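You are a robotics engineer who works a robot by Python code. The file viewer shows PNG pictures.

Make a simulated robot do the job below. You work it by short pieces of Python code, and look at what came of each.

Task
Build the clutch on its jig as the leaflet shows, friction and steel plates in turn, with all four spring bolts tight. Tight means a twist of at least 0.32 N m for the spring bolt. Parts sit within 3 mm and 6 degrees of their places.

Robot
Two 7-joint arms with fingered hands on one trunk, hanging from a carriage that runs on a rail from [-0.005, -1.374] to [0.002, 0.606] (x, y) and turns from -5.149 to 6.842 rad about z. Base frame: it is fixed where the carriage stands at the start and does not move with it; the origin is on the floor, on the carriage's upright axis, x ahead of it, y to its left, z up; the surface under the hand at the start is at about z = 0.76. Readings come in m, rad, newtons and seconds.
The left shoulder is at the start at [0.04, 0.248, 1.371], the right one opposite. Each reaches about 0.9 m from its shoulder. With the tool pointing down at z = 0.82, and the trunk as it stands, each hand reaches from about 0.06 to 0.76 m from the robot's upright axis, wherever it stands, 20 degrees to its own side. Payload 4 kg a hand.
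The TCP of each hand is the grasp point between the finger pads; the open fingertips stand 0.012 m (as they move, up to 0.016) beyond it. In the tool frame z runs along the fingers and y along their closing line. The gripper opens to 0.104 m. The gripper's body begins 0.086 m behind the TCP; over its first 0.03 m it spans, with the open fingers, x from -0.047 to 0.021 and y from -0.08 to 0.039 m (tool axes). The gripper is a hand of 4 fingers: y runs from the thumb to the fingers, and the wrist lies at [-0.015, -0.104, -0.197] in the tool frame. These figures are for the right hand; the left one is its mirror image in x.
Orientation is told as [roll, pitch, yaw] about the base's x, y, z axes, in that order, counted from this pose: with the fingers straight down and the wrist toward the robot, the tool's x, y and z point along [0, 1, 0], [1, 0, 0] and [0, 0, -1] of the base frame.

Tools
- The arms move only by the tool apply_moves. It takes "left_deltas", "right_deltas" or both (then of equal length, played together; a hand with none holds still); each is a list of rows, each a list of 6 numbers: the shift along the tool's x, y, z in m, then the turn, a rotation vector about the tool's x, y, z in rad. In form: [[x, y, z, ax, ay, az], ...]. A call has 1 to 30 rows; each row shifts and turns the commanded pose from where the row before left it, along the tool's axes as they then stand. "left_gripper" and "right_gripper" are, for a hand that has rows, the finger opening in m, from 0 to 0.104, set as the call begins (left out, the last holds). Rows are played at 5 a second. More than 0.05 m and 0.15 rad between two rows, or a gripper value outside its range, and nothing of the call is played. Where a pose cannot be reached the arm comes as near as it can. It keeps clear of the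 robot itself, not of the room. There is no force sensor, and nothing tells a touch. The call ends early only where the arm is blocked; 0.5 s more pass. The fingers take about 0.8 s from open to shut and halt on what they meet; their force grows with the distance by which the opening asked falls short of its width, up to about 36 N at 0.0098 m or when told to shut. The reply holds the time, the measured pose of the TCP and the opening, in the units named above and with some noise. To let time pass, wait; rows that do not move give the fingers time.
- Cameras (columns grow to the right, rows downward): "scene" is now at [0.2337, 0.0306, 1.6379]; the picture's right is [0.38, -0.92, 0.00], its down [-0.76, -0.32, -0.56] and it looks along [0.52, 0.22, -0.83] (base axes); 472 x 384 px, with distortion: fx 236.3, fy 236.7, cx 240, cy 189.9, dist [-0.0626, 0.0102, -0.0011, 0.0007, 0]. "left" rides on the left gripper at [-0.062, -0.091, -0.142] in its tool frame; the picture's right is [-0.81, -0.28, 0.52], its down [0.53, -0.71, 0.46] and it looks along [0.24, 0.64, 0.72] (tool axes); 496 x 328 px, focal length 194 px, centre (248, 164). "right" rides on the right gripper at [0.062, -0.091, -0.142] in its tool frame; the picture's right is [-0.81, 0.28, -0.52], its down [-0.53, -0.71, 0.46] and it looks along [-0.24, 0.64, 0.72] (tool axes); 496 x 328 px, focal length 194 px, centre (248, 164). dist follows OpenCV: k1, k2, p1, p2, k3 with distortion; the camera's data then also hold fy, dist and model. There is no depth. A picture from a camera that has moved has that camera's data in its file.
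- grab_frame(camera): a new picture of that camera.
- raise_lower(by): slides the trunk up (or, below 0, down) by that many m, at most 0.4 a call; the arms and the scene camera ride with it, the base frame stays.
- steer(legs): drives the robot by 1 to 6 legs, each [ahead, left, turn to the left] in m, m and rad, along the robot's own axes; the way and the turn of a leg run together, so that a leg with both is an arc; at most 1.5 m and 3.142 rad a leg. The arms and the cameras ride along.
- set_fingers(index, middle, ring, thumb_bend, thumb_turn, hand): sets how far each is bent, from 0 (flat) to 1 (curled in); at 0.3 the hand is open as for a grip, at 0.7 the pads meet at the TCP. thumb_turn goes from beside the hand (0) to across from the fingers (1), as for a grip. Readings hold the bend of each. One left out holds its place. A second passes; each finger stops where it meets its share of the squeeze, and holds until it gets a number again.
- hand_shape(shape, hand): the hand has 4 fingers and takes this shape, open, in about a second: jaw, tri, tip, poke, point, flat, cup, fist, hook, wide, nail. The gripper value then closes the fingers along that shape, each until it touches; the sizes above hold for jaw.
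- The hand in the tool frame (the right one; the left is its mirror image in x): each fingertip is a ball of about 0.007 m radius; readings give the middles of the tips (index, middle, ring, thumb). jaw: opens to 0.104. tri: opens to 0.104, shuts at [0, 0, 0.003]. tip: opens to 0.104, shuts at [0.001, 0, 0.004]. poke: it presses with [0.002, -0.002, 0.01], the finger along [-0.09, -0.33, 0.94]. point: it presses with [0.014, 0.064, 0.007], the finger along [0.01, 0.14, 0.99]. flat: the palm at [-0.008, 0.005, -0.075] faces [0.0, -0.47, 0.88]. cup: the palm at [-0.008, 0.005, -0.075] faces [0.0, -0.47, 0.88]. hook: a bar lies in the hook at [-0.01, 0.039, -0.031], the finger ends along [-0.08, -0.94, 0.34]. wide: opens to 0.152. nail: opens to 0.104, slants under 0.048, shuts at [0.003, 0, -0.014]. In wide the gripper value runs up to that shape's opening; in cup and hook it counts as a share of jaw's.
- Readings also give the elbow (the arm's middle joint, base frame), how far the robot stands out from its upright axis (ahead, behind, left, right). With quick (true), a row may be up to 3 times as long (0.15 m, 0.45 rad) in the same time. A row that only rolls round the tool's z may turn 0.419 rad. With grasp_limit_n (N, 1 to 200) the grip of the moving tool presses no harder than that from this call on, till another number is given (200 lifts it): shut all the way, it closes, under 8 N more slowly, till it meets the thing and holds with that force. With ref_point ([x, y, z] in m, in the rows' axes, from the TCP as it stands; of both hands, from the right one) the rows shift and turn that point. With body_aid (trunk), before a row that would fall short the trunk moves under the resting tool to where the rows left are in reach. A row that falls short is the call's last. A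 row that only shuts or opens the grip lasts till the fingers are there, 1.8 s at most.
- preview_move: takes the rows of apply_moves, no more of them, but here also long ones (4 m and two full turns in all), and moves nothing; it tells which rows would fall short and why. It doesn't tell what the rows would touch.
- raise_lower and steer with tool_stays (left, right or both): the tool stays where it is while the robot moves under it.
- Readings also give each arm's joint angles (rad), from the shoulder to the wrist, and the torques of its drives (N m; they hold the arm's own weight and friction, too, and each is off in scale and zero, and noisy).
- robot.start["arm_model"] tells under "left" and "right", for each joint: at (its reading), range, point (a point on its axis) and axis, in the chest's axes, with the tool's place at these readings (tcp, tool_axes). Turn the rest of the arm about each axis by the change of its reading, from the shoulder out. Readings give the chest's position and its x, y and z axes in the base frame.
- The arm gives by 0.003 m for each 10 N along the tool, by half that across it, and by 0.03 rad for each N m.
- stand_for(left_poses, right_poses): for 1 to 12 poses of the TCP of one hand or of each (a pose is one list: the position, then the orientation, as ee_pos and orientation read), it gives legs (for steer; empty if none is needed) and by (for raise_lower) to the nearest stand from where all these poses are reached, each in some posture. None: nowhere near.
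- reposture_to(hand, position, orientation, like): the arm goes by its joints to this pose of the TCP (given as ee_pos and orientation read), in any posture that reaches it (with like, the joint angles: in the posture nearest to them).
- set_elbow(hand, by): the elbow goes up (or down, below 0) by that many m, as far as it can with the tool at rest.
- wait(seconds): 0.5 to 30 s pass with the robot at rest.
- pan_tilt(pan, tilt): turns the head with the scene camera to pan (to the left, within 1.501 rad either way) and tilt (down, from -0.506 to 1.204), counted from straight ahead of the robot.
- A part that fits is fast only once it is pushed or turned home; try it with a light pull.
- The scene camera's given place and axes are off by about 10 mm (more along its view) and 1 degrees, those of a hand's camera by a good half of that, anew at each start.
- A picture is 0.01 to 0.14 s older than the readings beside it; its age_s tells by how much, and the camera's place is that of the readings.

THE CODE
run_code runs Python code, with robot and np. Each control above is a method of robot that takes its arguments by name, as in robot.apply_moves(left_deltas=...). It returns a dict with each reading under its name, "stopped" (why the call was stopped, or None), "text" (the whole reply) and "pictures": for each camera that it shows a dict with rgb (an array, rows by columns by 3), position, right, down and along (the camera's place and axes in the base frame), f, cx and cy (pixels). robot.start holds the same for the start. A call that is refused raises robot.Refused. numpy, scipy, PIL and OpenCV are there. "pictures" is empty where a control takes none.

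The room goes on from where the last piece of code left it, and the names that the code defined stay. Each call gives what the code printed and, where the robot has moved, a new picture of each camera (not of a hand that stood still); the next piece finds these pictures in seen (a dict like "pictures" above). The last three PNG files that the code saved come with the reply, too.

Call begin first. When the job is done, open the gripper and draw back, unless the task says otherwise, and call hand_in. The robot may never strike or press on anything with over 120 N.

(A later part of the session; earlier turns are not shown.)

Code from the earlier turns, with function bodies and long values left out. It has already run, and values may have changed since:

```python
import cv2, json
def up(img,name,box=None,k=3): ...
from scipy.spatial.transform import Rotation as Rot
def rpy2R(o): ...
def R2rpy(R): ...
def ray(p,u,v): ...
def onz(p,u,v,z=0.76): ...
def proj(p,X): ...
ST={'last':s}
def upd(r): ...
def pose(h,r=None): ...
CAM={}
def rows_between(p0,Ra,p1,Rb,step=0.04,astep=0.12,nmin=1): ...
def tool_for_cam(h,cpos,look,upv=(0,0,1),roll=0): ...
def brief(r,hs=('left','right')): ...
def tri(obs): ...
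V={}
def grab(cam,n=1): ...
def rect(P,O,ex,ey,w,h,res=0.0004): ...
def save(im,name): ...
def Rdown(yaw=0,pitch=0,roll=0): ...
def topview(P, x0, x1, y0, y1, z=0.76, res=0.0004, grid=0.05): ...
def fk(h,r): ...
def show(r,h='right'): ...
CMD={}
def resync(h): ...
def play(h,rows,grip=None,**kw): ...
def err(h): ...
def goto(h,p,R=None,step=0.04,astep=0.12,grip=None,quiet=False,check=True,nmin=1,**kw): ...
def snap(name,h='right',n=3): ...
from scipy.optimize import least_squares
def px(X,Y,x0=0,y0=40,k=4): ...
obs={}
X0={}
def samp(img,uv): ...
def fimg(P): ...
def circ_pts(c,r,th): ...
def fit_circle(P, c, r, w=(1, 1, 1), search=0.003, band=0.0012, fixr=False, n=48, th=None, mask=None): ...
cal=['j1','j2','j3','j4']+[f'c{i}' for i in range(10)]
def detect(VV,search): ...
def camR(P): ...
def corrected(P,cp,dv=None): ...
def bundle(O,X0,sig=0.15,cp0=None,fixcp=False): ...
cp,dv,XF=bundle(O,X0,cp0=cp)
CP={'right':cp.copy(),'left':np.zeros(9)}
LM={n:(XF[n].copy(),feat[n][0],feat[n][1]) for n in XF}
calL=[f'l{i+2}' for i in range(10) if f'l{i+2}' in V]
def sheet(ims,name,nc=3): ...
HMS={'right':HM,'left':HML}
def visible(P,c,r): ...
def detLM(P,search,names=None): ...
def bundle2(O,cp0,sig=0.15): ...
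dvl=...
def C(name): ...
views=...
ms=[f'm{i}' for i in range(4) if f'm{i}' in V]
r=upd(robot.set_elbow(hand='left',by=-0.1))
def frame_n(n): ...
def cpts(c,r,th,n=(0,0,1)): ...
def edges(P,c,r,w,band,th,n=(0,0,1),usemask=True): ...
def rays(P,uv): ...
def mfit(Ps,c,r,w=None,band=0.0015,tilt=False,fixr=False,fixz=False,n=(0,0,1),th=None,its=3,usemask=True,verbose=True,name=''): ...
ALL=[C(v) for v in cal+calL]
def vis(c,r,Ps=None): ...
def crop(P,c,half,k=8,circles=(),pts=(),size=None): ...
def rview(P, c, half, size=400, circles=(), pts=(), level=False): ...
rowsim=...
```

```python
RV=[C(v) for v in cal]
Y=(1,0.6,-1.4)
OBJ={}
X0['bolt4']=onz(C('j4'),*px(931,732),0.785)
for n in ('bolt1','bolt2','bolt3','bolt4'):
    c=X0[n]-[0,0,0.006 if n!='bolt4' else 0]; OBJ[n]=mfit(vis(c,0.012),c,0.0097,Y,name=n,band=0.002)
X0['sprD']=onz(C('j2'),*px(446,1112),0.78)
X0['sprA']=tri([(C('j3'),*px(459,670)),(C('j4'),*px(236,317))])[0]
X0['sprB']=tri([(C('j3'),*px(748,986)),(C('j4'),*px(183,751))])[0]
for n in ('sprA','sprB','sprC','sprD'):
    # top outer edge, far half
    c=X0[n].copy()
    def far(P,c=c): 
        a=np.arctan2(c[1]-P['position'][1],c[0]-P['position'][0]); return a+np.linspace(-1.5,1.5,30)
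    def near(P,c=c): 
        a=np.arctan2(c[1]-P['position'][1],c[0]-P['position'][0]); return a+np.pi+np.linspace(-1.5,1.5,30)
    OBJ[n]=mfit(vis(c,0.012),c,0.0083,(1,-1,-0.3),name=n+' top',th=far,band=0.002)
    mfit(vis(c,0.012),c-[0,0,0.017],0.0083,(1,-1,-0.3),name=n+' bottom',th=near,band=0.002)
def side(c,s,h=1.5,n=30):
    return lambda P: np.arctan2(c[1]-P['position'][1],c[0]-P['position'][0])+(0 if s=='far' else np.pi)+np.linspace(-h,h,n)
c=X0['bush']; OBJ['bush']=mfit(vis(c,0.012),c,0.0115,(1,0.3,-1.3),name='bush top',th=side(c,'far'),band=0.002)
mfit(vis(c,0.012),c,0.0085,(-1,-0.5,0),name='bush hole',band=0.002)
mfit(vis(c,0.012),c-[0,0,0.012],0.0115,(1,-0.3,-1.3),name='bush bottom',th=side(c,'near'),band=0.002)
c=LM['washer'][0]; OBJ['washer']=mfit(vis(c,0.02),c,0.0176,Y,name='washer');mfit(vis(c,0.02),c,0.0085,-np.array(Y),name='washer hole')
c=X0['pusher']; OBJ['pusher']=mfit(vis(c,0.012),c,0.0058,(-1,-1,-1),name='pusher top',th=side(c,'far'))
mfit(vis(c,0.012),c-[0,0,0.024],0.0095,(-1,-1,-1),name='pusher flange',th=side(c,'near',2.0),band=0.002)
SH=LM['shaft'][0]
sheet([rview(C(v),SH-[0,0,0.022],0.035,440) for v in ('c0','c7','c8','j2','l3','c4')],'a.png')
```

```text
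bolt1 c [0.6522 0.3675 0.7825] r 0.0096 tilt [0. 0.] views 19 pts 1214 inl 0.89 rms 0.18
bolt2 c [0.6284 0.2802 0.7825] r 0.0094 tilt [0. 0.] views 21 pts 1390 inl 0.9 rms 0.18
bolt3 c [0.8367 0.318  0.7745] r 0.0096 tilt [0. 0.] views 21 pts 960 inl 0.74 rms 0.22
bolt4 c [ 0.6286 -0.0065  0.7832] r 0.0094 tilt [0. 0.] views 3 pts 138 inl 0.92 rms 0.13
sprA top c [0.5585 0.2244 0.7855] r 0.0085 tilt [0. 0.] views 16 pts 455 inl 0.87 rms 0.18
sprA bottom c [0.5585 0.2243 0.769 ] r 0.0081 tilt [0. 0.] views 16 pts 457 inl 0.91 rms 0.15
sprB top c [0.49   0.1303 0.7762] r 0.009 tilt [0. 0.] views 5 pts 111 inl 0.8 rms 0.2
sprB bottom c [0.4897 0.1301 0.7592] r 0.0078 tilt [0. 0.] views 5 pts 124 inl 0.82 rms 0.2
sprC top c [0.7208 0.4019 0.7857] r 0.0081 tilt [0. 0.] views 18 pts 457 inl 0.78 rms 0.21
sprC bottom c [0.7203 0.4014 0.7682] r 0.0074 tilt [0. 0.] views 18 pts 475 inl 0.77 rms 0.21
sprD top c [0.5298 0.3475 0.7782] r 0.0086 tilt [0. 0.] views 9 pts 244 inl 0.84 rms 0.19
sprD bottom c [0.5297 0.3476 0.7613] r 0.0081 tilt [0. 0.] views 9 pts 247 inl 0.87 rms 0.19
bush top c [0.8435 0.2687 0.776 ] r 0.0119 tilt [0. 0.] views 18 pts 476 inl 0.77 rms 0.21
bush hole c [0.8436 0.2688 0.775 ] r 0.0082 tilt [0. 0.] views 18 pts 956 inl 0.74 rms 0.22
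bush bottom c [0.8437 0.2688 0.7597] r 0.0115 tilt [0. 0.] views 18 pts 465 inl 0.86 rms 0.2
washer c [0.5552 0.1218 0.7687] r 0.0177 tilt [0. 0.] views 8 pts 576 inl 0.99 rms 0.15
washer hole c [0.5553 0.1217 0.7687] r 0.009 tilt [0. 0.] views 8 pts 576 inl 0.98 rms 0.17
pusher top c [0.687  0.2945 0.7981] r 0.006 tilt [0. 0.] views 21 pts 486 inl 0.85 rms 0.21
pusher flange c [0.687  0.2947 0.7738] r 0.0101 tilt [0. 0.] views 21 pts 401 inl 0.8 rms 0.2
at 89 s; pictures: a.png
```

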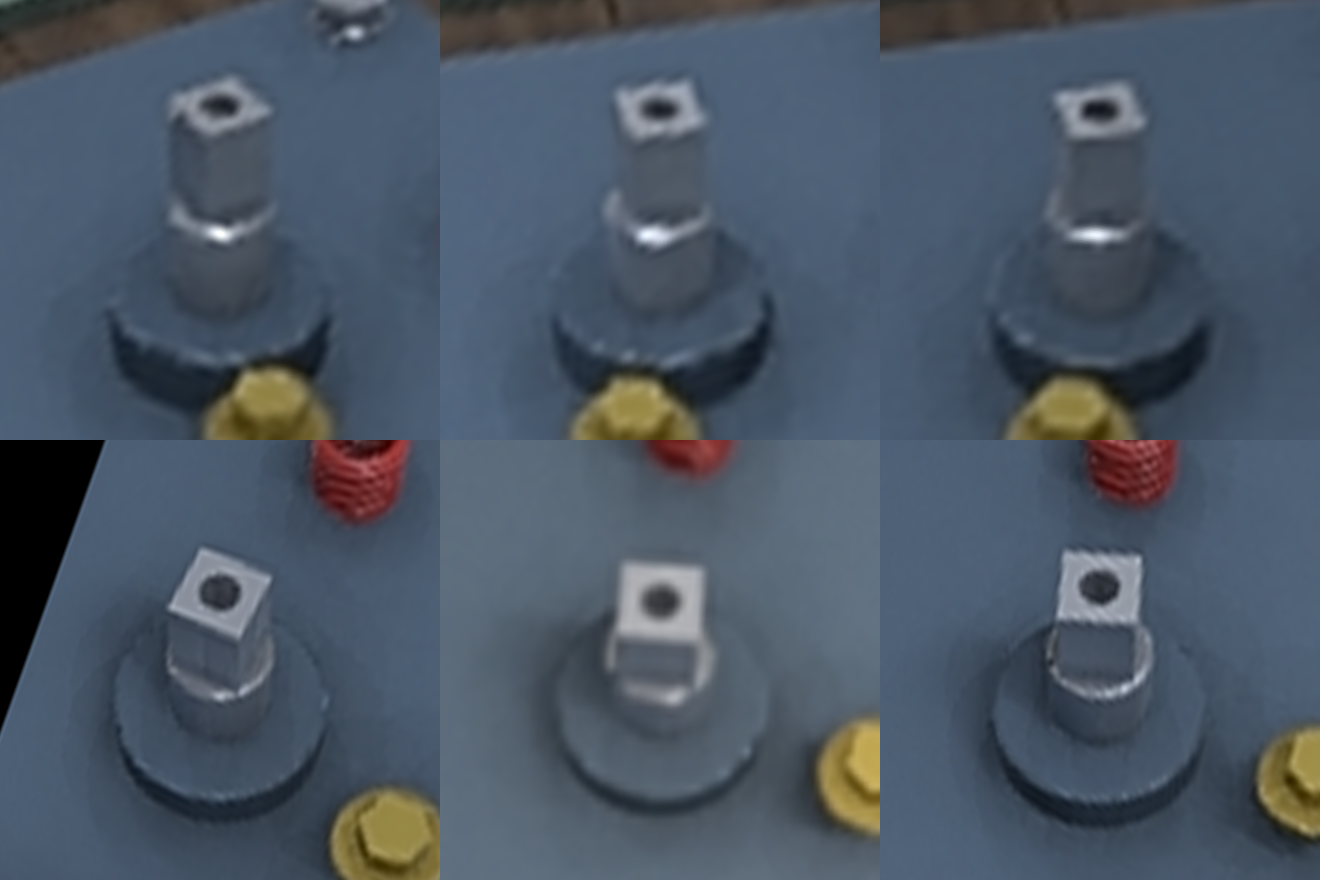

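```python
c=np.array([SH[0],SH[1],0.778]); mfit(vis(c,0.02),c,0.018,(1,1,1),name='collar top',th=side(c,'near',1.0),band=0.003)
c=np.array([SH[0],SH[1],0.768]); mfit(vis(c,0.02),c,0.018,(-1,-1,-1),name='collar bottom',th=side(c,'near',1.0),band=0.003)
c=np.array([SH[0],SH[1],0.795]); mfit(vis(c,0.02),c,0.008,(1,1,1),name='round top',th=side(c,'near',1.5),band=0.002)
B=LM['bhole'][0]
ims=[]
for v in ('j1','j2','c4','c5'):
    ims.append(topview(C(v),SH[0]-0.015,SH[0]+0.015,SH[1]-0.015,SH[1]+0.015,SH[2],0.0001,0))
sheet(ims,'a.png',4)
for z in (0.804,0.808):
    c=np.array([B[0],B[1],z]); x=mfit(vis(c,0.04),c,0.059,(1,1,1),name='basket top outer',th=side(c,'far',1.5,60),band=0.004)
c=np.array([B[0],B[1],x[2]]); mfit(vis(c,0.04),c,0.056,(-1,-1,-1),name='basket top inner',th=side(c,'far',1.2,60),band=0.002)
sheet([topview(C(v),B[0]-0.08,B[0]+0.08,B[1]-0.08,B[1]+0.08,x[2],0.00025,0) for v in ('c7','c2','c9','j3')],'b.png',2)
```

```text
collar top c [0.6651 0.4036 0.7784] r 0.0178 tilt [0. 0.] views 14 pts 401 inl 0.91 rms 0.19
collar bottom c [0.6651 0.4034 0.7682] r 0.0176 tilt [0. 0.] views 15 pts 378 inl 0.96 rms 0.17
round top c [0.6652 0.4037 0.7967] r 0.0086 tilt [0. 0.] views 14 pts 364 inl 0.86 rms 0.2
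basket top outer c [0.7022 0.1667 0.8092] r 0.0546 tilt [0. 0.] views 13 pts 412 inl 0.61 rms 0.23
basket top outer c [0.702  0.1664 0.8113] r 0.0607 tilt [0. 0.] views 13 pts 575 inl 0.78 rms 0.19
basket top inner c [0.7023 0.1665 0.8113] r 0.0558 tilt [0. 0.] views 13 pts 505 inl 0.79 rms 0.21
at 89 s; pictures: a.png, b.png
```

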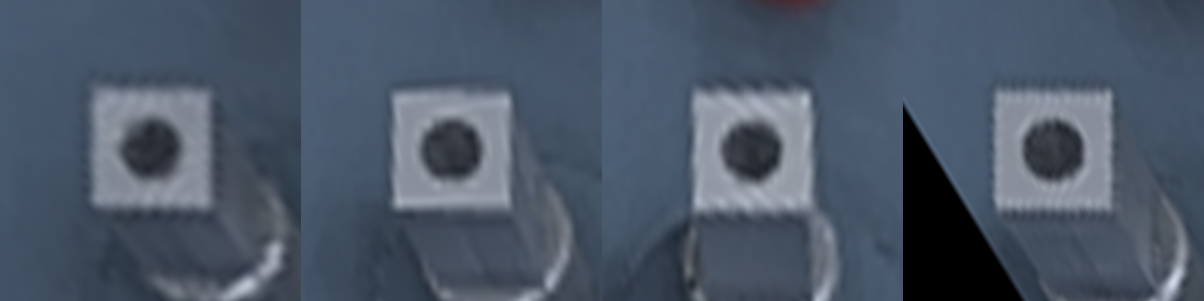

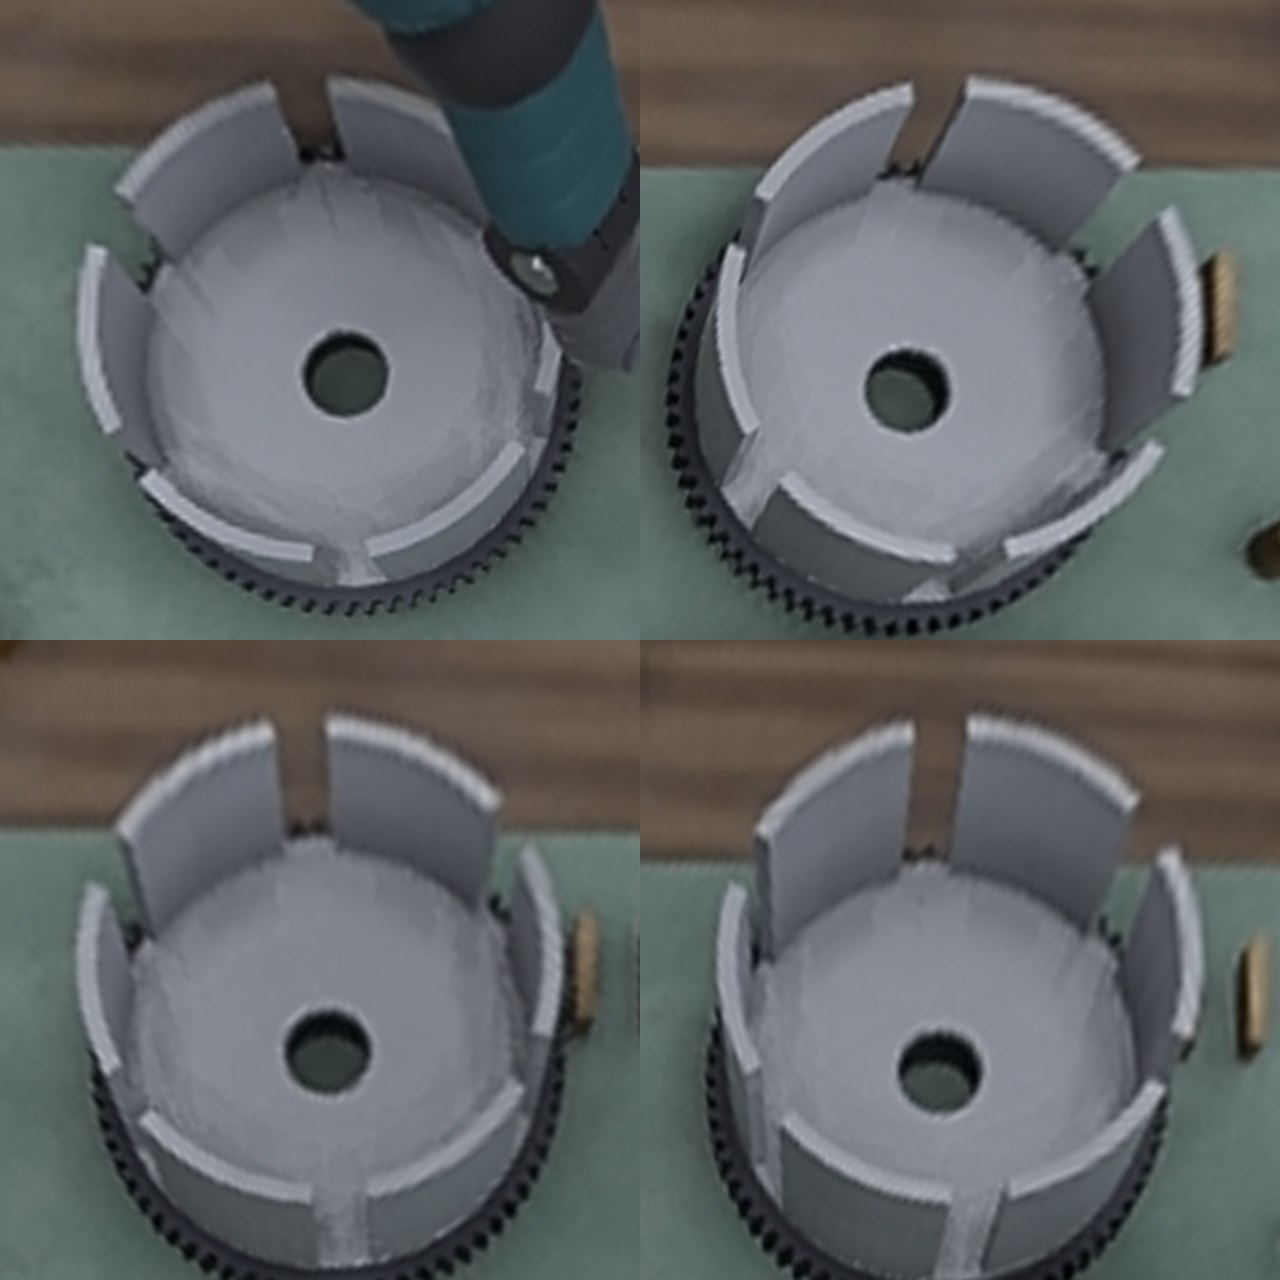

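```python
resync('left')
r=goto('left',[0.55,0.60,0.95],Rdown(0.0)); print(r['left_elbow'],r['stands out'])
Z=[[0,0,0,0,0,0]]
TIPS={}
for sh,gs in (('tip',(0.08,0.05,0.03,0.02,0.012,0.0)),('tri',(0.08,0.05,0.03,0.02,0.012,0.0)),('nail',(0.06,0.046,0.035,0.028,0.02,0.012,0.0)),('wide',(0.152,0.14,0.13,0.12,0.11,0.10)),('jaw',(0.1,0.07,0.05,0.03,0.01))):
    r=upd(robot.hand_shape(shape=sh,hand='right')); print(sh,r['right_finger_gap'],r['right_bend'])
    for g in gs:
        r=play('right',Z*2,grip=g); TIPS[sh,g]=(r['right_finger_gap'],r['right_bend'],r['right_fingertips'],grab('right')['rgb'])
        print(' ',g,r['right_finger_gap'],r['right_bend'],r['right_fingertips'])
sheet([cv2.resize(TIPS[k][3][100:300,170:370],None,fx=2.4,fy=2.4,interpolation=cv2.INTER_CUBIC) for k in [('tip',0.03),('tip',0.012),('tri',0.02),('nail',0.046),('nail',0.028),('nail',0.012)]],'a.png')
```

```text
t=90.0 left [0.5527, 0.6024, 0.9502] [0.007, 0.002, 0.004] gap 0.1037 err mm [2.7 2.4 0.2] mrad [7. 2. 4.]
[0.1942, 0.7767, 0.961] [0.627, 0.094, 0.504, 0.63]
tip 0.1034 [0.31, 0.92, 0.92, 0.3, 0.97]
  0.08 0.0799 [0.4, 0.93, 0.95, 0.41, 0.99] [[0.0005, 0.0459, 0.0033], [-0.0097, -0.0045, -0.0472], [-0.0254, -0.0065, -0.0549], [0.0004, -0.046, 0.0032]]
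  0.05 0.0503 [0.5, 0.93, 0.95, 0.5, 1.0] [[0.0004, 0.0315, 0.0037], [-0.0097, -0.0045, -0.0472], [-0.0254, -0.0065, -0.0549], [0.0006, -0.0333, 0.003]]
  0.03 0.0289 [0.58, 0.93, 0.95, 0.58, 1.0] [[-0.0002, 0.0216, 0.0046], [-0.0097, -0.0045, -0.0472], [-0.0252, -0.007, -0.0561], [0.0001, -0.0238, 0.0039]]
  0.02 0.0204 [0.62, 0.93, 0.95, 0.62, 1.0] [[-0.0009, 0.0177, 0.0043], [-0.0097, -0.0045, -0.0472], [-0.0247, -0.0072, -0.0542], [0.0005, -0.018, 0.0025]]
  0.012 0.0105 [0.66, 0.93, 0.95, 0.66, 1.0] [[0.0008, 0.0124, 0.0033], [-0.0092, -0.0033, -0.0463], [-0.0247, -0.0072, -0.0542], [-0.0001, -0.0128, 0.0033]]
  0.0 0.0002 [0.7, 0.95, 0.97, 0.7, 1.0] [[0.0054, 0.0013, 0.003], [-0.0084, -0.0028, -0.0503], [-0.0252, -0.0064, -0.0581], [-0.0016, -0.0049, 0.0027]]
tri 0.0983 [0.33, 0.32, 0.95, 0.32, 0.98]
  0.08 0.0809 [0.39, 0.39, 0.95, 0.39, 0.99] [[0.0081, 0.0473, 0.0039], [-0.0094, 0.0468, 0.0038], [-0.0252, -0.0066, -0.055], [-0.0004, -0.0478, 0.0036]]
  0.05 0.0486 [0.51, 0.51, 0.95, 0.52, 1.0] [[0.0088, 0.0313, 0.0036], [-0.009, 0.0318, 0.0044], [-0.0252, -0.0066, -0.055], [0.0001, -0.0324, 0.0031]]
  0.03 0.0296 [0.59, 0.59, 0.95, 0.59, 1.0] [[0.0078, 0.022, 0.0044], [-0.0093, 0.022, 0.0037], [-0.0252, -0.0066, -0.055], [0.0003, -0.0232, 0.0028]]
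  0.02 0.0211 [0.62, 0.62, 0.95, 0.62, 1.0] [[0.0089, 0.0168, 0.0045], [-0.0084, 0.0186, 0.004], [-0.0241, -0.0069, -0.0557], [0.0001, -0.0185, 0.0029]]
  0.012 0.0106 [0.65, 0.66, 0.95, 0.66, 1.0] [[0.008, 0.0128, 0.0044], [-0.0083, 0.0119, 0.0043], [-0.0251, -0.0071, -0.0548], [0.0, -0.0131, 0.003]]
  0.0 0.0002 [0.71, 0.72, 0.97, 0.72, 1.0] [[0.0086, 0.0019, 0.0034], [-0.0092, 0.0016, 0.002], [-0.0254, -0.0074, -0.0588], [0.0002, 0.0021, -0.0003]]
nail 0.0961 [0.33, 0.92, 0.95, 0.32, 0.98]
  0.06 0.0598 [0.51, 0.93, 0.95, 0.38, 1.0] [[0.0001, 0.0375, -0.0053], [-0.0077, -0.0029, -0.0474], [-0.0247, -0.0077, -0.0556], [-0.0007, -0.038, -0.0063]]
  0.046 0.0455 [0.62, 0.93, 0.95, 0.39, 1.0] [[0.001, 0.0305, -0.0139], [-0.0095, -0.0027, -0.0474], [-0.0247, -0.0077, -0.0556], [0.0011, -0.0306, -0.0145]]
  0.035 0.0343 [0.68, 0.93, 0.95, 0.47, 1.0] [[0.0018, 0.0234, -0.0132], [-0.0095, -0.0027, -0.0474], [-0.0247, -0.0077, -0.0556], [0.0024, -0.0256, -0.0152]]
  0.028 0.0275 [0.71, 0.93, 0.95, 0.5, 1.0] [[0.0017, 0.0206, -0.0135], [-0.0088, -0.0046, -0.0463], [-0.0246, -0.008, -0.0562], [0.0014, -0.0206, -0.0147]]
  0.02 0.0201 [0.72, 0.93, 0.95, 0.5, 1.0] [[0.0029, 0.0163, -0.0139], [-0.0088, -0.0046, -0.0463], [-0.0256, -0.0065, -0.0553], [0.0035, -0.0178, -0.0147]]
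  0.012 0.0124 [0.74, 0.93, 0.95, 0.5, 1.0] [[0.0019, 0.0128, -0.0144], [-0.0088, -0.0046, -0.0463], [-0.0256, -0.0065, -0.0553], [0.0035, -0.0138, -0.0158]]
  0.0 0.0 [0.77, 0.95, 0.97, 0.52, 1.0] [[0.0044, 0.0023, -0.0139], [-0.0084, -0.0041, -0.0507], [-0.0254, -0.0074, -0.0581], [0.0016, -0.0057, -0.0149]]
wide 0.1464 [0.16, 0.21, 0.17, 0.01, 1.0]
  0.152 0.1517 [0.14, 0.16, 0.13, 0.0, 1.0] [[0.0055, 0.0819, -0.014], [-0.0107, 0.0817, -0.0134], [-0.0285, 0.0833, -0.0169], [0.0003, -0.0838, -0.0148]]
  0.14 0.1402 [0.19, 0.2, 0.18, 0.0, 1.0] [[0.0063, 0.076, -0.0091], [-0.0109, 0.0776, -0.0079], [-0.0287, 0.0778, -0.012], [-0.0001, -0.0775, -0.0092]]
  0.13 0.1297 [0.23, 0.23, 0.21, 0.0, 1.0] [[0.0063, 0.0705, -0.0046], [-0.0108, 0.071, -0.0038], [-0.027, 0.0729, -0.0064], [0.0004, -0.071, -0.006]]
  0.12 0.1171 [0.26, 0.26, 0.25, 0.09, 0.97] [[0.0056, 0.0654, -0.0009], [-0.0114, 0.0666, 0.0001], [-0.0266, 0.0683, -0.0037], [0.0006, -0.0665, -0.0017]]
  0.11 0.1122 [0.29, 0.28, 0.28, 0.38, 0.97] [[0.006, 0.0615, 0.0019], [-0.0107, 0.0622, 0.0023], [-0.0271, 0.0624, -0.0008], [-0.0003, -0.0616, -0.0002]]
  0.1 0.0947 [0.33, 0.32, 0.32, 0.34, 0.97] [[0.0061, 0.0557, 0.003], [-0.0113, 0.0562, 0.0037], [-0.0276, 0.0585, 0.0002], [0.0006, -0.057, 0.0014]]
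jaw 0.1015 [0.31, 0.3, 0.3, 0.31, 0.97]
  0.1 0.0981 [0.34, 0.32, 0.32, 0.13, 0.97] [[0.0064, 0.0518, 0.0056], [-0.0104, 0.0572, 0.004], [-0.0268, 0.0587, -0.0001], [0.0002, -0.0578, 0.0015]]
  0.07 0.0682 [0.43, 0.43, 0.43, 0.44, 0.99] [[0.0064, 0.0422, 0.0042], [-0.0109, 0.0423, 0.004], [-0.0268, 0.0433, -0.0005], [0.0003, -0.043, 0.0022]]
  0.05 0.0502 [0.51, 0.5, 0.51, 0.51, 1.0] [[0.0059, 0.0315, 0.0045], [-0.0103, 0.032, 0.0037], [-0.0267, 0.0324, -0.0006], [0.0001, -0.0332, 0.0029]]
  0.03 0.0288 [0.58, 0.58, 0.58, 0.59, 1.0] [[0.006, 0.0216, 0.0043], [-0.0105, 0.0227, 0.0039], [-0.0267, 0.0233, -0.0002], [0.0011, -0.0221, 0.0035]]
  0.01 0.0104 [0.66, 0.67, 0.66, 0.66, 1.0] [[0.006, 0.0121, 0.0038], [-0.0109, 0.0117, 0.004], [-0.0271, 0.0132, -0.0002], [0.0008, -0.0127, 0.0036]]
at 131 s; pictures: scene, right, left, a.png
```

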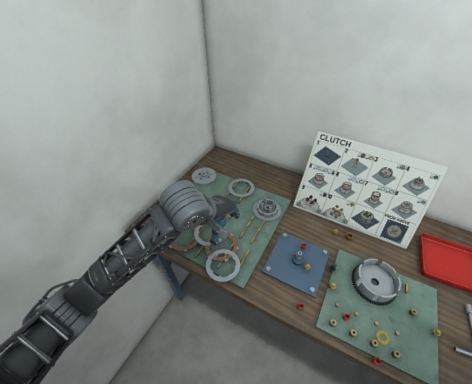

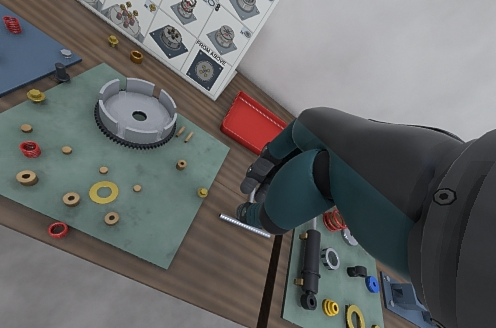

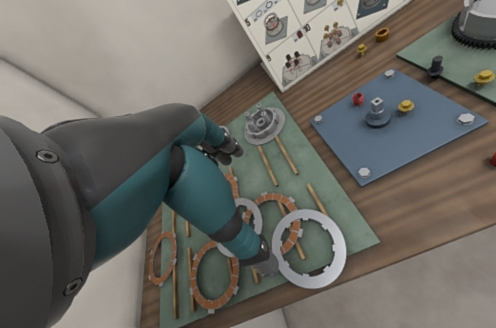

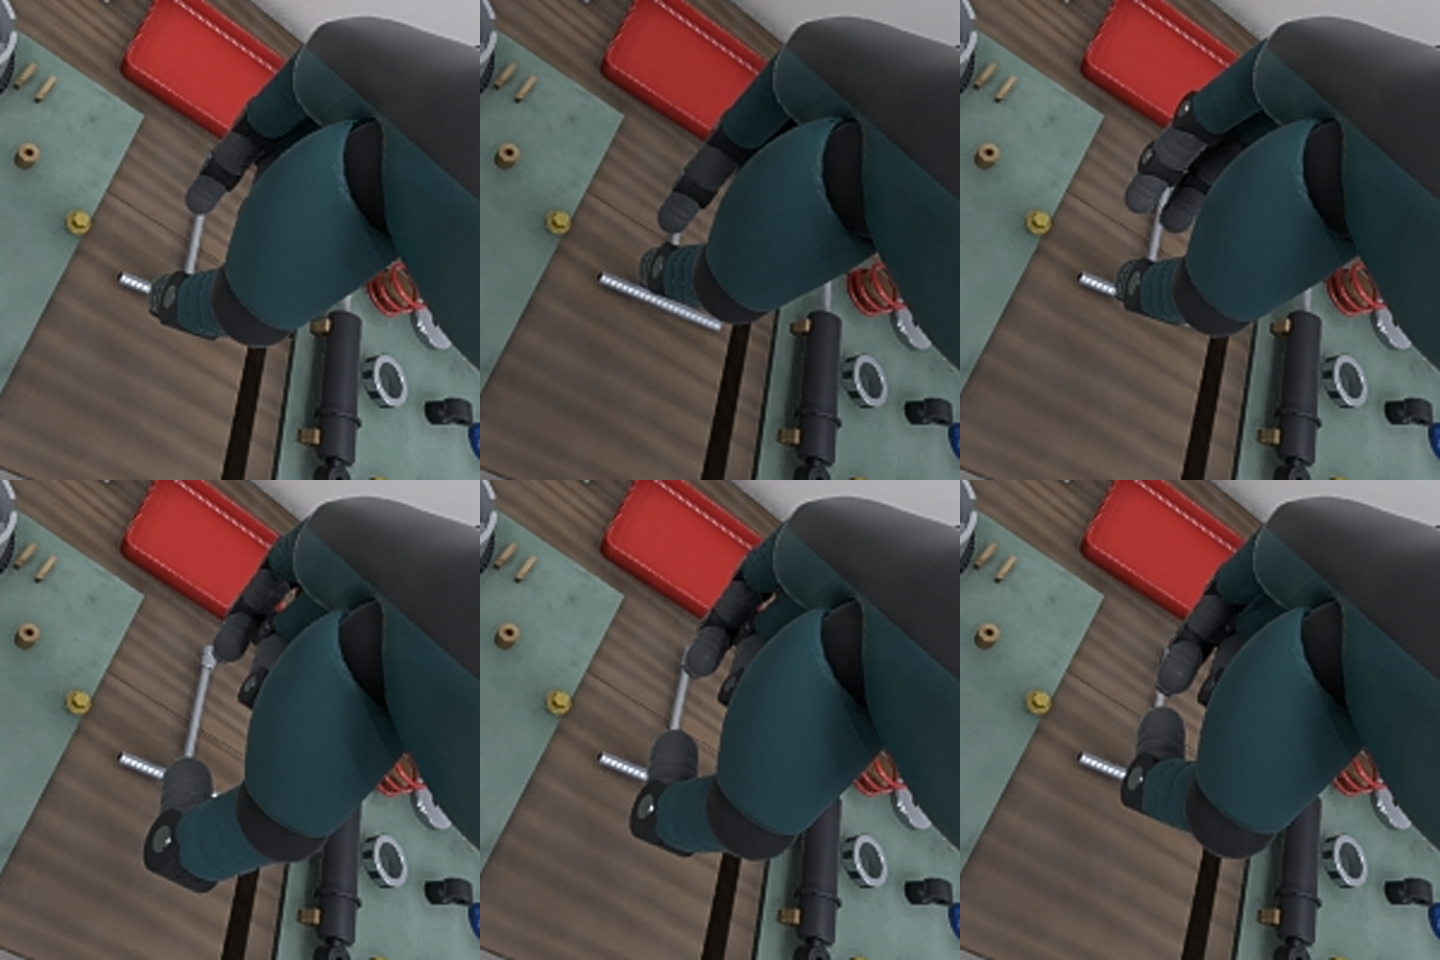

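```python
for h in ('left','right'):
    L=[];Rs=[]
    for n,P in V.items():
        if P.get('hand')==h and 'rd' in P:
            p,R=pose(h,P['rd']); L.append(R.T@(P['position']-p)); Rs.append(R.T@camR(P))
    CAM[h]=(np.mean(L,0),Rot.from_matrix(Rs).mean().as_matrix()); print(h,np.mean(L,0).round(5),np.std(L,0).round(5),len(L))
# refine landmarks with all views
for n in ('jFL','jBL','jBR','jFR'):
    X,r_,w=LM[n]; x=mfit(vis(X,0.008),X,r_,w,name=n)
    if n=='jFL': LM[n]=(x[:3],r_,w)
def localize(P,names=None,search=0.003,verbose=True,sp=0.0007,sr=0.001):
    h=P['hand']; d=np.zeros(6); o=[]
    for it in range(2):
        o=detLM(corrected(P,CP[h],d),search if it==0 else 0.001,names)
        if not o: break
        X=np.array([LM[n][0] for n,_ in o]); uv=np.array([u for _,u in o])
        def res(d):
            e=(proj(corrected(P,CP[h],d),X)-uv).ravel()/0.12
            return np.concatenate([d[:3]/sp,d[3:]/sr,np.sign(e)*np.sqrt(8*(np.sqrt(1+e*e/4)-1))])
        so=least_squares(res,d,x_scale=0.001); d=so.x
    P['dv']=d; P['nlm']=len(o)
    if verbose: print('loc',h,[n for n,_ in o],'dv',(d*1000).round(1),'res px',(np.abs(so.fun[6:]).max()*0.12).round(2) if o else None)
    return C(P)
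def toolpose(P):
    h=P['hand']; R=camR(P)@CAM[h][1].T; p=np.array(P['position'])-R@CAM[h][0]
    d=P.get('dv'); 
    if d is not None: p=p+d[:3]; R=Rot.from_rotvec(d[3:]).as_matrix()@R
    return p,R
def observer(h,target,az,dist,elev,pix,roll=0.0):
    # camera at azimuth az (from the target), given distance and elevation; target seen at pixel pix
    target=np.array(target,float); cpos=target+dist*np.array([np.cos(az)*np.cos(elev),np.sin(az)*np.cos(elev),np.sin(elev)])
    a=(target-cpos)/dist; r_=np.cross(a,[0,0,1.]); r_/=np.linalg.norm(r_); W=np.stack([r_,np.cross(a,r_),a],1)@Rot.from_rotvec([0,0,roll]).as_matrix()
    v=np.array([(pix[0]-248)/194.2,(pix[1]-164)/194.2,1]); v/=np.linalg.norm(v)
    ax=np.cross([0,0,1.],v); Q=Rot.from_rotvec(ax/np.linalg.norm(ax)*np.arccos(v[2])).as_matrix()
    R=W@Q.T@CAM[h][1].T; p=cpos-R@CAM[h][0]
    return p,R
for az in (2.0,2.3,2.6):
  for roll in (0,-0.4,0.4):
    p,R=observer('left',[0.665,0.40,0.80],az,0.2,0.5,(400,130),roll)
    print(az,roll,p.round(3),R2rpy(R).round(2),'wrist',(p+R@[0.015,-0.104,-0.197]).round(3),'thumb',(p+R@[0,-0.06,0.01]).round(3))
```

```text
left [-0.06282 -0.09095 -0.14211] [0.00101 0.00086 0.00106] 12
right [ 0.06242 -0.09139 -0.14197] [0.00073 0.00076 0.00053] 10
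jFL c [0.5935 0.4754 0.7748] r 0.007 tilt [0. 0.] views 7 pts 400 inl 0.74 rms 0.21
jBL c [0.7373 0.4751 0.7747] r 0.0069 tilt [0. 0.] views 14 pts 887 inl 0.8 rms 0.21
jBR c [0.7371 0.3313 0.7742] r 0.0069 tilt [0. 0.] views 22 pts 1457 inl 0.8 rms 0.21
jFR c [0.5931 0.3318 0.7741] r 0.0069 tilt [0. 0.] views 20 pts 1204 inl 0.76 rms 0.22
2.0 0 [0.727 0.524 0.783] [-0.3  -0.35 -0.38] wrist [0.605 0.652 0.919] thumb [0.677 0.541 0.753]
2.0 -0.4 [0.692 0.528 0.75 ] [-0.53 -0.08 -0.14] wrist [0.592 0.655 0.903] thumb [0.633 0.531 0.736]
2.0 0.4 [0.749 0.509 0.824] [ 0.02 -0.55 -0.72] wrist [0.612 0.644 0.937] thumb [0.715 0.54  0.784]
2.3 0 [0.688 0.537 0.783] [-0.3  -0.35 -0.08] wrist [0.533 0.623 0.919] thumb [0.635 0.539 0.753]
2.3 -0.4 [0.653 0.53  0.75 ] [-0.53 -0.08  0.16] wrist [0.52  0.622 0.903] thumb [0.595 0.516 0.736]
2.3 0.4 [0.713 0.529 0.824] [ 0.02 -0.55 -0.42] wrist [0.542 0.617 0.937] thumb [0.671 0.548 0.784]
2.6 0 [0.646 0.538 0.783] [-0.3  -0.35  0.22] wrist [0.473 0.574 0.919] thumb [0.595 0.523 0.753]
2.6 -0.4 [0.615 0.521 0.75 ] [-0.53 -0.08  0.46] wrist [0.46  0.569 0.903] thumb [0.564 0.49  0.736]
2.6 0.4 [0.673 0.538 0.824] [ 0.02 -0.55 -0.12] wrist [0.483 0.571 0.937] thumb [0.627 0.544 0.784]
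at 131 s; pictures: none, as the robot has not moved
```

```python
CAM['right']=(np.array([0.0623,-0.0912,-0.142]),CAM['right'][1]); CAM['left']=(np.array([-0.0624,-0.091,-0.142]),CAM['left'][1])
upd(robot.hand_shape(shape='fist',hand='left'))
p,R=observer('left',[0.66,0.39,0.80],1.75,0.22,0.6,(400,130),0.5); print(p,R2rpy(R))
r=goto('left',p+[0,0,0.06],R); r=goto('left',p,R); print(r['left_elbow'],r['stands out'])
upd(robot.hand_shape(shape='tri',hand='right'))
r=goto('right',[0.62,0.30,0.92],Rdown(0.1),grip=0.034)
r=goto('right',[0.652,0.3675,0.85],Rdown(0.1))
for d in ([0,0,0],[0,0.001,0],[0,0.001,0],[0,0.001,0],[0,-0.001,0],[0,-0.001,0],[0,-0.001,0],[0.001,0,0],[0.001,0,0],[-0.001,0,0],[-0.001,0,0]):
    r=goto('right',CMD['right'][0]+d,quiet=True,check=False); 
    P=snap('t','right',2); localize(P,verbose=False); p,R=toolpose(P)
    print(d,r['time_s'],'cam',((p-CMD['right'][0])*1000).round(1),p.round(4),'read',err('right')[0].round(1),P['nlm'])
```

```text
[0.76728991 0.48194157 0.85132297] [ 0.1555591  -0.48663126 -1.08953443]
t=135.7 left [0.7716, 0.4854, 0.9096] [0.158, -0.481, -1.088] gap 0.0961 err mm [ 4.3  3.5 -1.7] mrad [6. 1. 3.]
t=136.6 left [0.7718, 0.487, 0.8485] [0.158, -0.483, -1.086] gap 0.0961 err mm [ 4.5  5.1 -2.8] mrad [ 4. -0.  5.]
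[0.3232, 0.6425, 1.0352] [0.803, 0.094, 0.355, 0.63]
t=139.9 right [0.6211, 0.3012, 0.9194] [0.003, 0.006, 0.097] gap 0.0336 err mm [ 1.1  1.2 -0.6] mrad [ 2.  6. -3.]
t=141.1 right [0.6521, 0.3692, 0.851] [0.005, 0.006, 0.097] gap 0.0336 err mm [0.1 1.7 1. ] mrad [ 4.  6. -3.]
[0, 0, 0] 141.4 cam [ 0.2  1.2 -0.4] [0.6522 0.3687 0.8496] read [-0.1  2.2  1. ] 4
[0, 0.001, 0] 141.9 cam [ 0.6  0.  -0.7] [0.6526 0.3685 0.8493] read [ 0.9 -0.4 -0.5] 4
[0, 0.001, 0] 142.3 cam [ 1.  -0.4 -0.4] [0.653  0.3691 0.8496] read [ 0.7 -0.5 -0.7] 4
[0, 0.001, 0] 142.8 cam [ 1.1  0.5 -0.6] [0.6531 0.371  0.8494] read [ 1.6  0.5 -0.8] 4
[0, -0.001, 0] 143.3 cam [ 0.9  0.3 -0.3] [0.6529 0.3698 0.8497] read [ 0.9  0.3 -0.5] 4
[0, -0.001, 0] 143.9 cam [ 0.4  0.1 -0.3] [0.6524 0.3686 0.8497] read [ 0.3 -0.1  0.1] 4
[0, -0.001, 0] 144.4 cam [ 0.6  0.6 -0.4] [0.6526 0.3681 0.8496] read [ 1.  -0.1 -0.9] 4
[0.001, 0, 0] 145.1 cam [ 0.9  0.4 -0.4] [0.6539 0.3679 0.8496] read [1.4 0.5 0. ] 4
[0.001, 0, 0] 146.0 cam [ 1.5 -0.3  0.7] [0.6555 0.3672 0.8507] read [1.7 0.  0.4] 4
[-0.001, 0, 0] 146.4 cam [1.4 0.5 0.5] [0.6544 0.368  0.8505] read [0.3 0.  0.3] 4
[-0.001, 0, 0] 146.9 cam [ 1.6 -0.   0.6] [0.6536 0.3675 0.8506] read [-0.1 -0.1  1.4] 4
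at 147 s; pictures: scene, right, left
```

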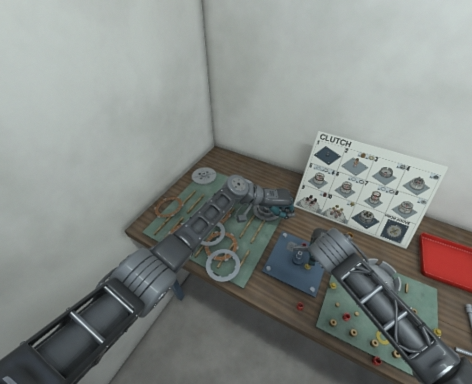

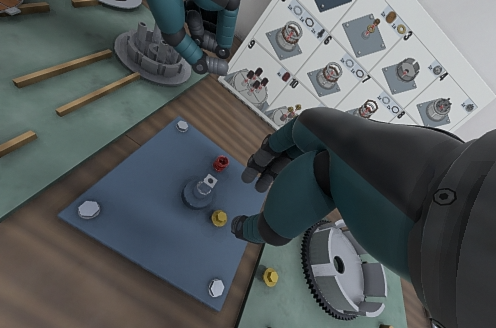

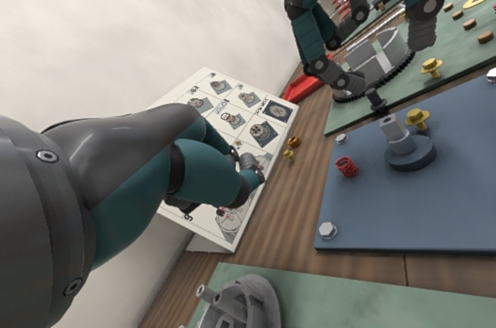

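```python
def trim(h,k=1.0):
    e,a=err(h); CMD[h]=(CMD[h][0]+k*e/1000,Rot.from_rotvec(k*a/1000).as_matrix()@CMD[h][1])
trim('left')
def fine(h,p,R=None,n=3,tol=0.0004,names=None,axes=(1,1,1),rot=True,verbose=True):
    p=np.array(p,float)
    for i in range(n+1):
        P=snap('t'+h,h,2); localize(P,names,verbose=False); q,Rq=toolpose(P)
        if P['nlm']<2: q=0.5*(q+pose(h)[0])
        e=(p-q)*np.array(axes); a=np.zeros(3) if (R is None or not rot) else Rot.from_matrix(R@Rq.T).as_rotvec()
        if verbose: print('fine',h,'err',(e*1000).round(1),(a*1000).round(0),'lm',P['nlm'])
        if (np.abs(e).max()<tol and np.abs(a).max()<0.006) or i==n: break
        assert np.abs(e).max()<0.008 and np.abs(a).max()<0.05
        goto(h,CMD[h][0]+e*0.9,Rot.from_rotvec(a*0.9).as_matrix()@CMD[h][1],quiet=True,check=False)
    return P
def rel(h,d,step=0.01,**kw):
    kw.setdefault('check',False); return goto(h,CMD[h][0]+np.array(d,float),None,step=step,**kw)
def look(c,half=0.035,name='a.png',hs=('right','left'),circles=(),pts=(),size=640,n=3,loc=True):
    ims=[];out={}
    for h in hs:
        P=snap('k'+h,h,n); Q=localize(P,verbose=False) if loc else C(P); out[h]=Q
        ims.append(rview(Q,c,half,size,circles,pts))
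    save(np.hstack(ims),name); return out
R=Rdown(0.1); b=OBJ['bolt1'][:3]
tp=b-R@np.array([0,-0.0012,0.002])
rel('right',[0,0,tp[2]+0.022-CMD['right'][0][2]])
fine('right',tp+[0,0,0.022],R)
rel('right',[0,0,-0.022],0.006)
fine('right',tp,R)
print(ST['last']['right_fingertips'])
look(b+[0,0,0.01],0.04);
```

```text
t=148.3 right [0.6536, 0.3672, 0.8061] [0.007, 0.006, 0.097] gap 0.0336 err mm [ 1.6 -0.3 -0.4] mrad [ 6.  7. -3.]
fine right err [ 0.6  0.1 -0.4] [-7. -8.  2.] lm 4
fine right err [0.4 0.1 0.5] [ 2. -3.  1.] lm 4
fine right err [-0.1  0.1  0.6] [-1.  4.  2.] lm 4
fine right err [-0.7 -0.1  0.1] [-3.  6.  1.] lm 4
t=150.6 right [0.6554, 0.368, 0.7867] [0.002, -0.004, 0.099] gap 0.0336 err mm [2.7 0.3 1.5] mrad [ 8.  3. -5.]
fine right err [-1.4 -0.2 -1.3] [-2.  3.  2.] lm 3
fine right err [ 0.   0.4 -0.2] [ 3. -4. -6.] lm 3
fine right err [ 0.9 -0.1 -0. ] [ 4. -3.  2.] lm 3
fine right err [0.  0.4 0.4] [-2.  5.  2.] lm 3
[[0.0082, 0.0237, 0.0038], [-0.0096, 0.0238, 0.0034], [-0.0252, -0.007, -0.0547], [-0.0003, -0.0251, 0.003]]
at 152 s; pictures: scene, right, a.png
```

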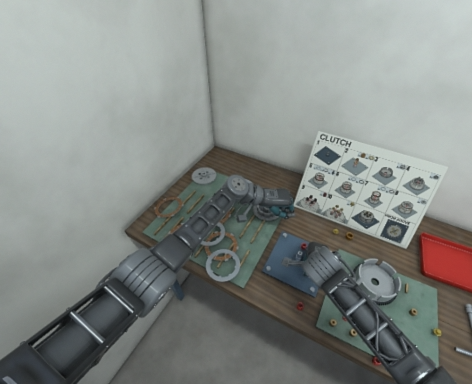

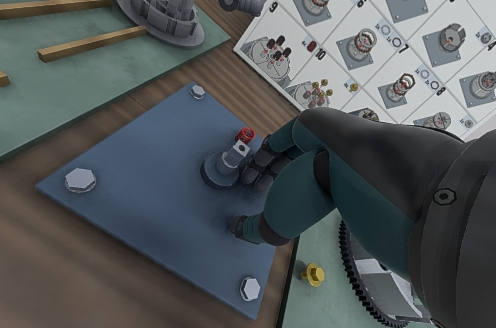

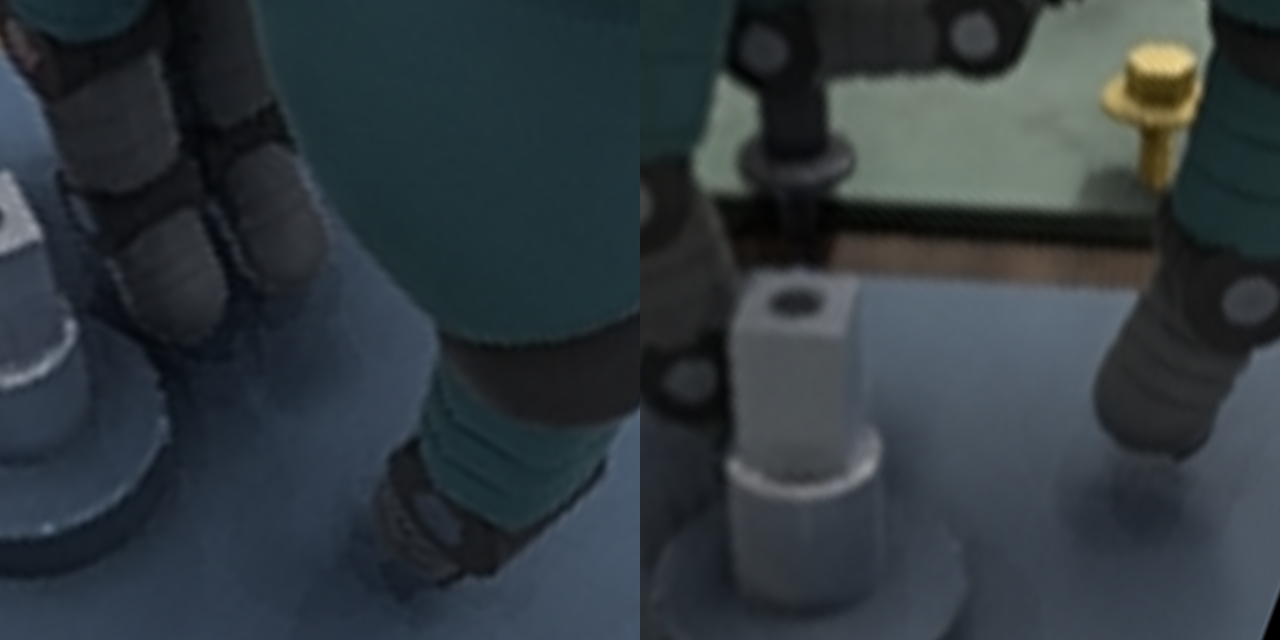

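```python
up(V['kleft']['rgb'],'a.png',(230,0,496,260),5)
P=grab('scene',6); up(P['rgb'],'b.png',(200,170,472,384),5)
up(V['kright']['rgb'],'c.png',None,3)
print(b,tp,CMD['right'][0])
```

```text
[0.65221384 0.3675271  0.7825378 ] [0.65340784 0.36764691 0.7845378 ] [0.65226743 0.36791765 0.78373516]
at 152 s; pictures: a.png, b.png, c.png
```

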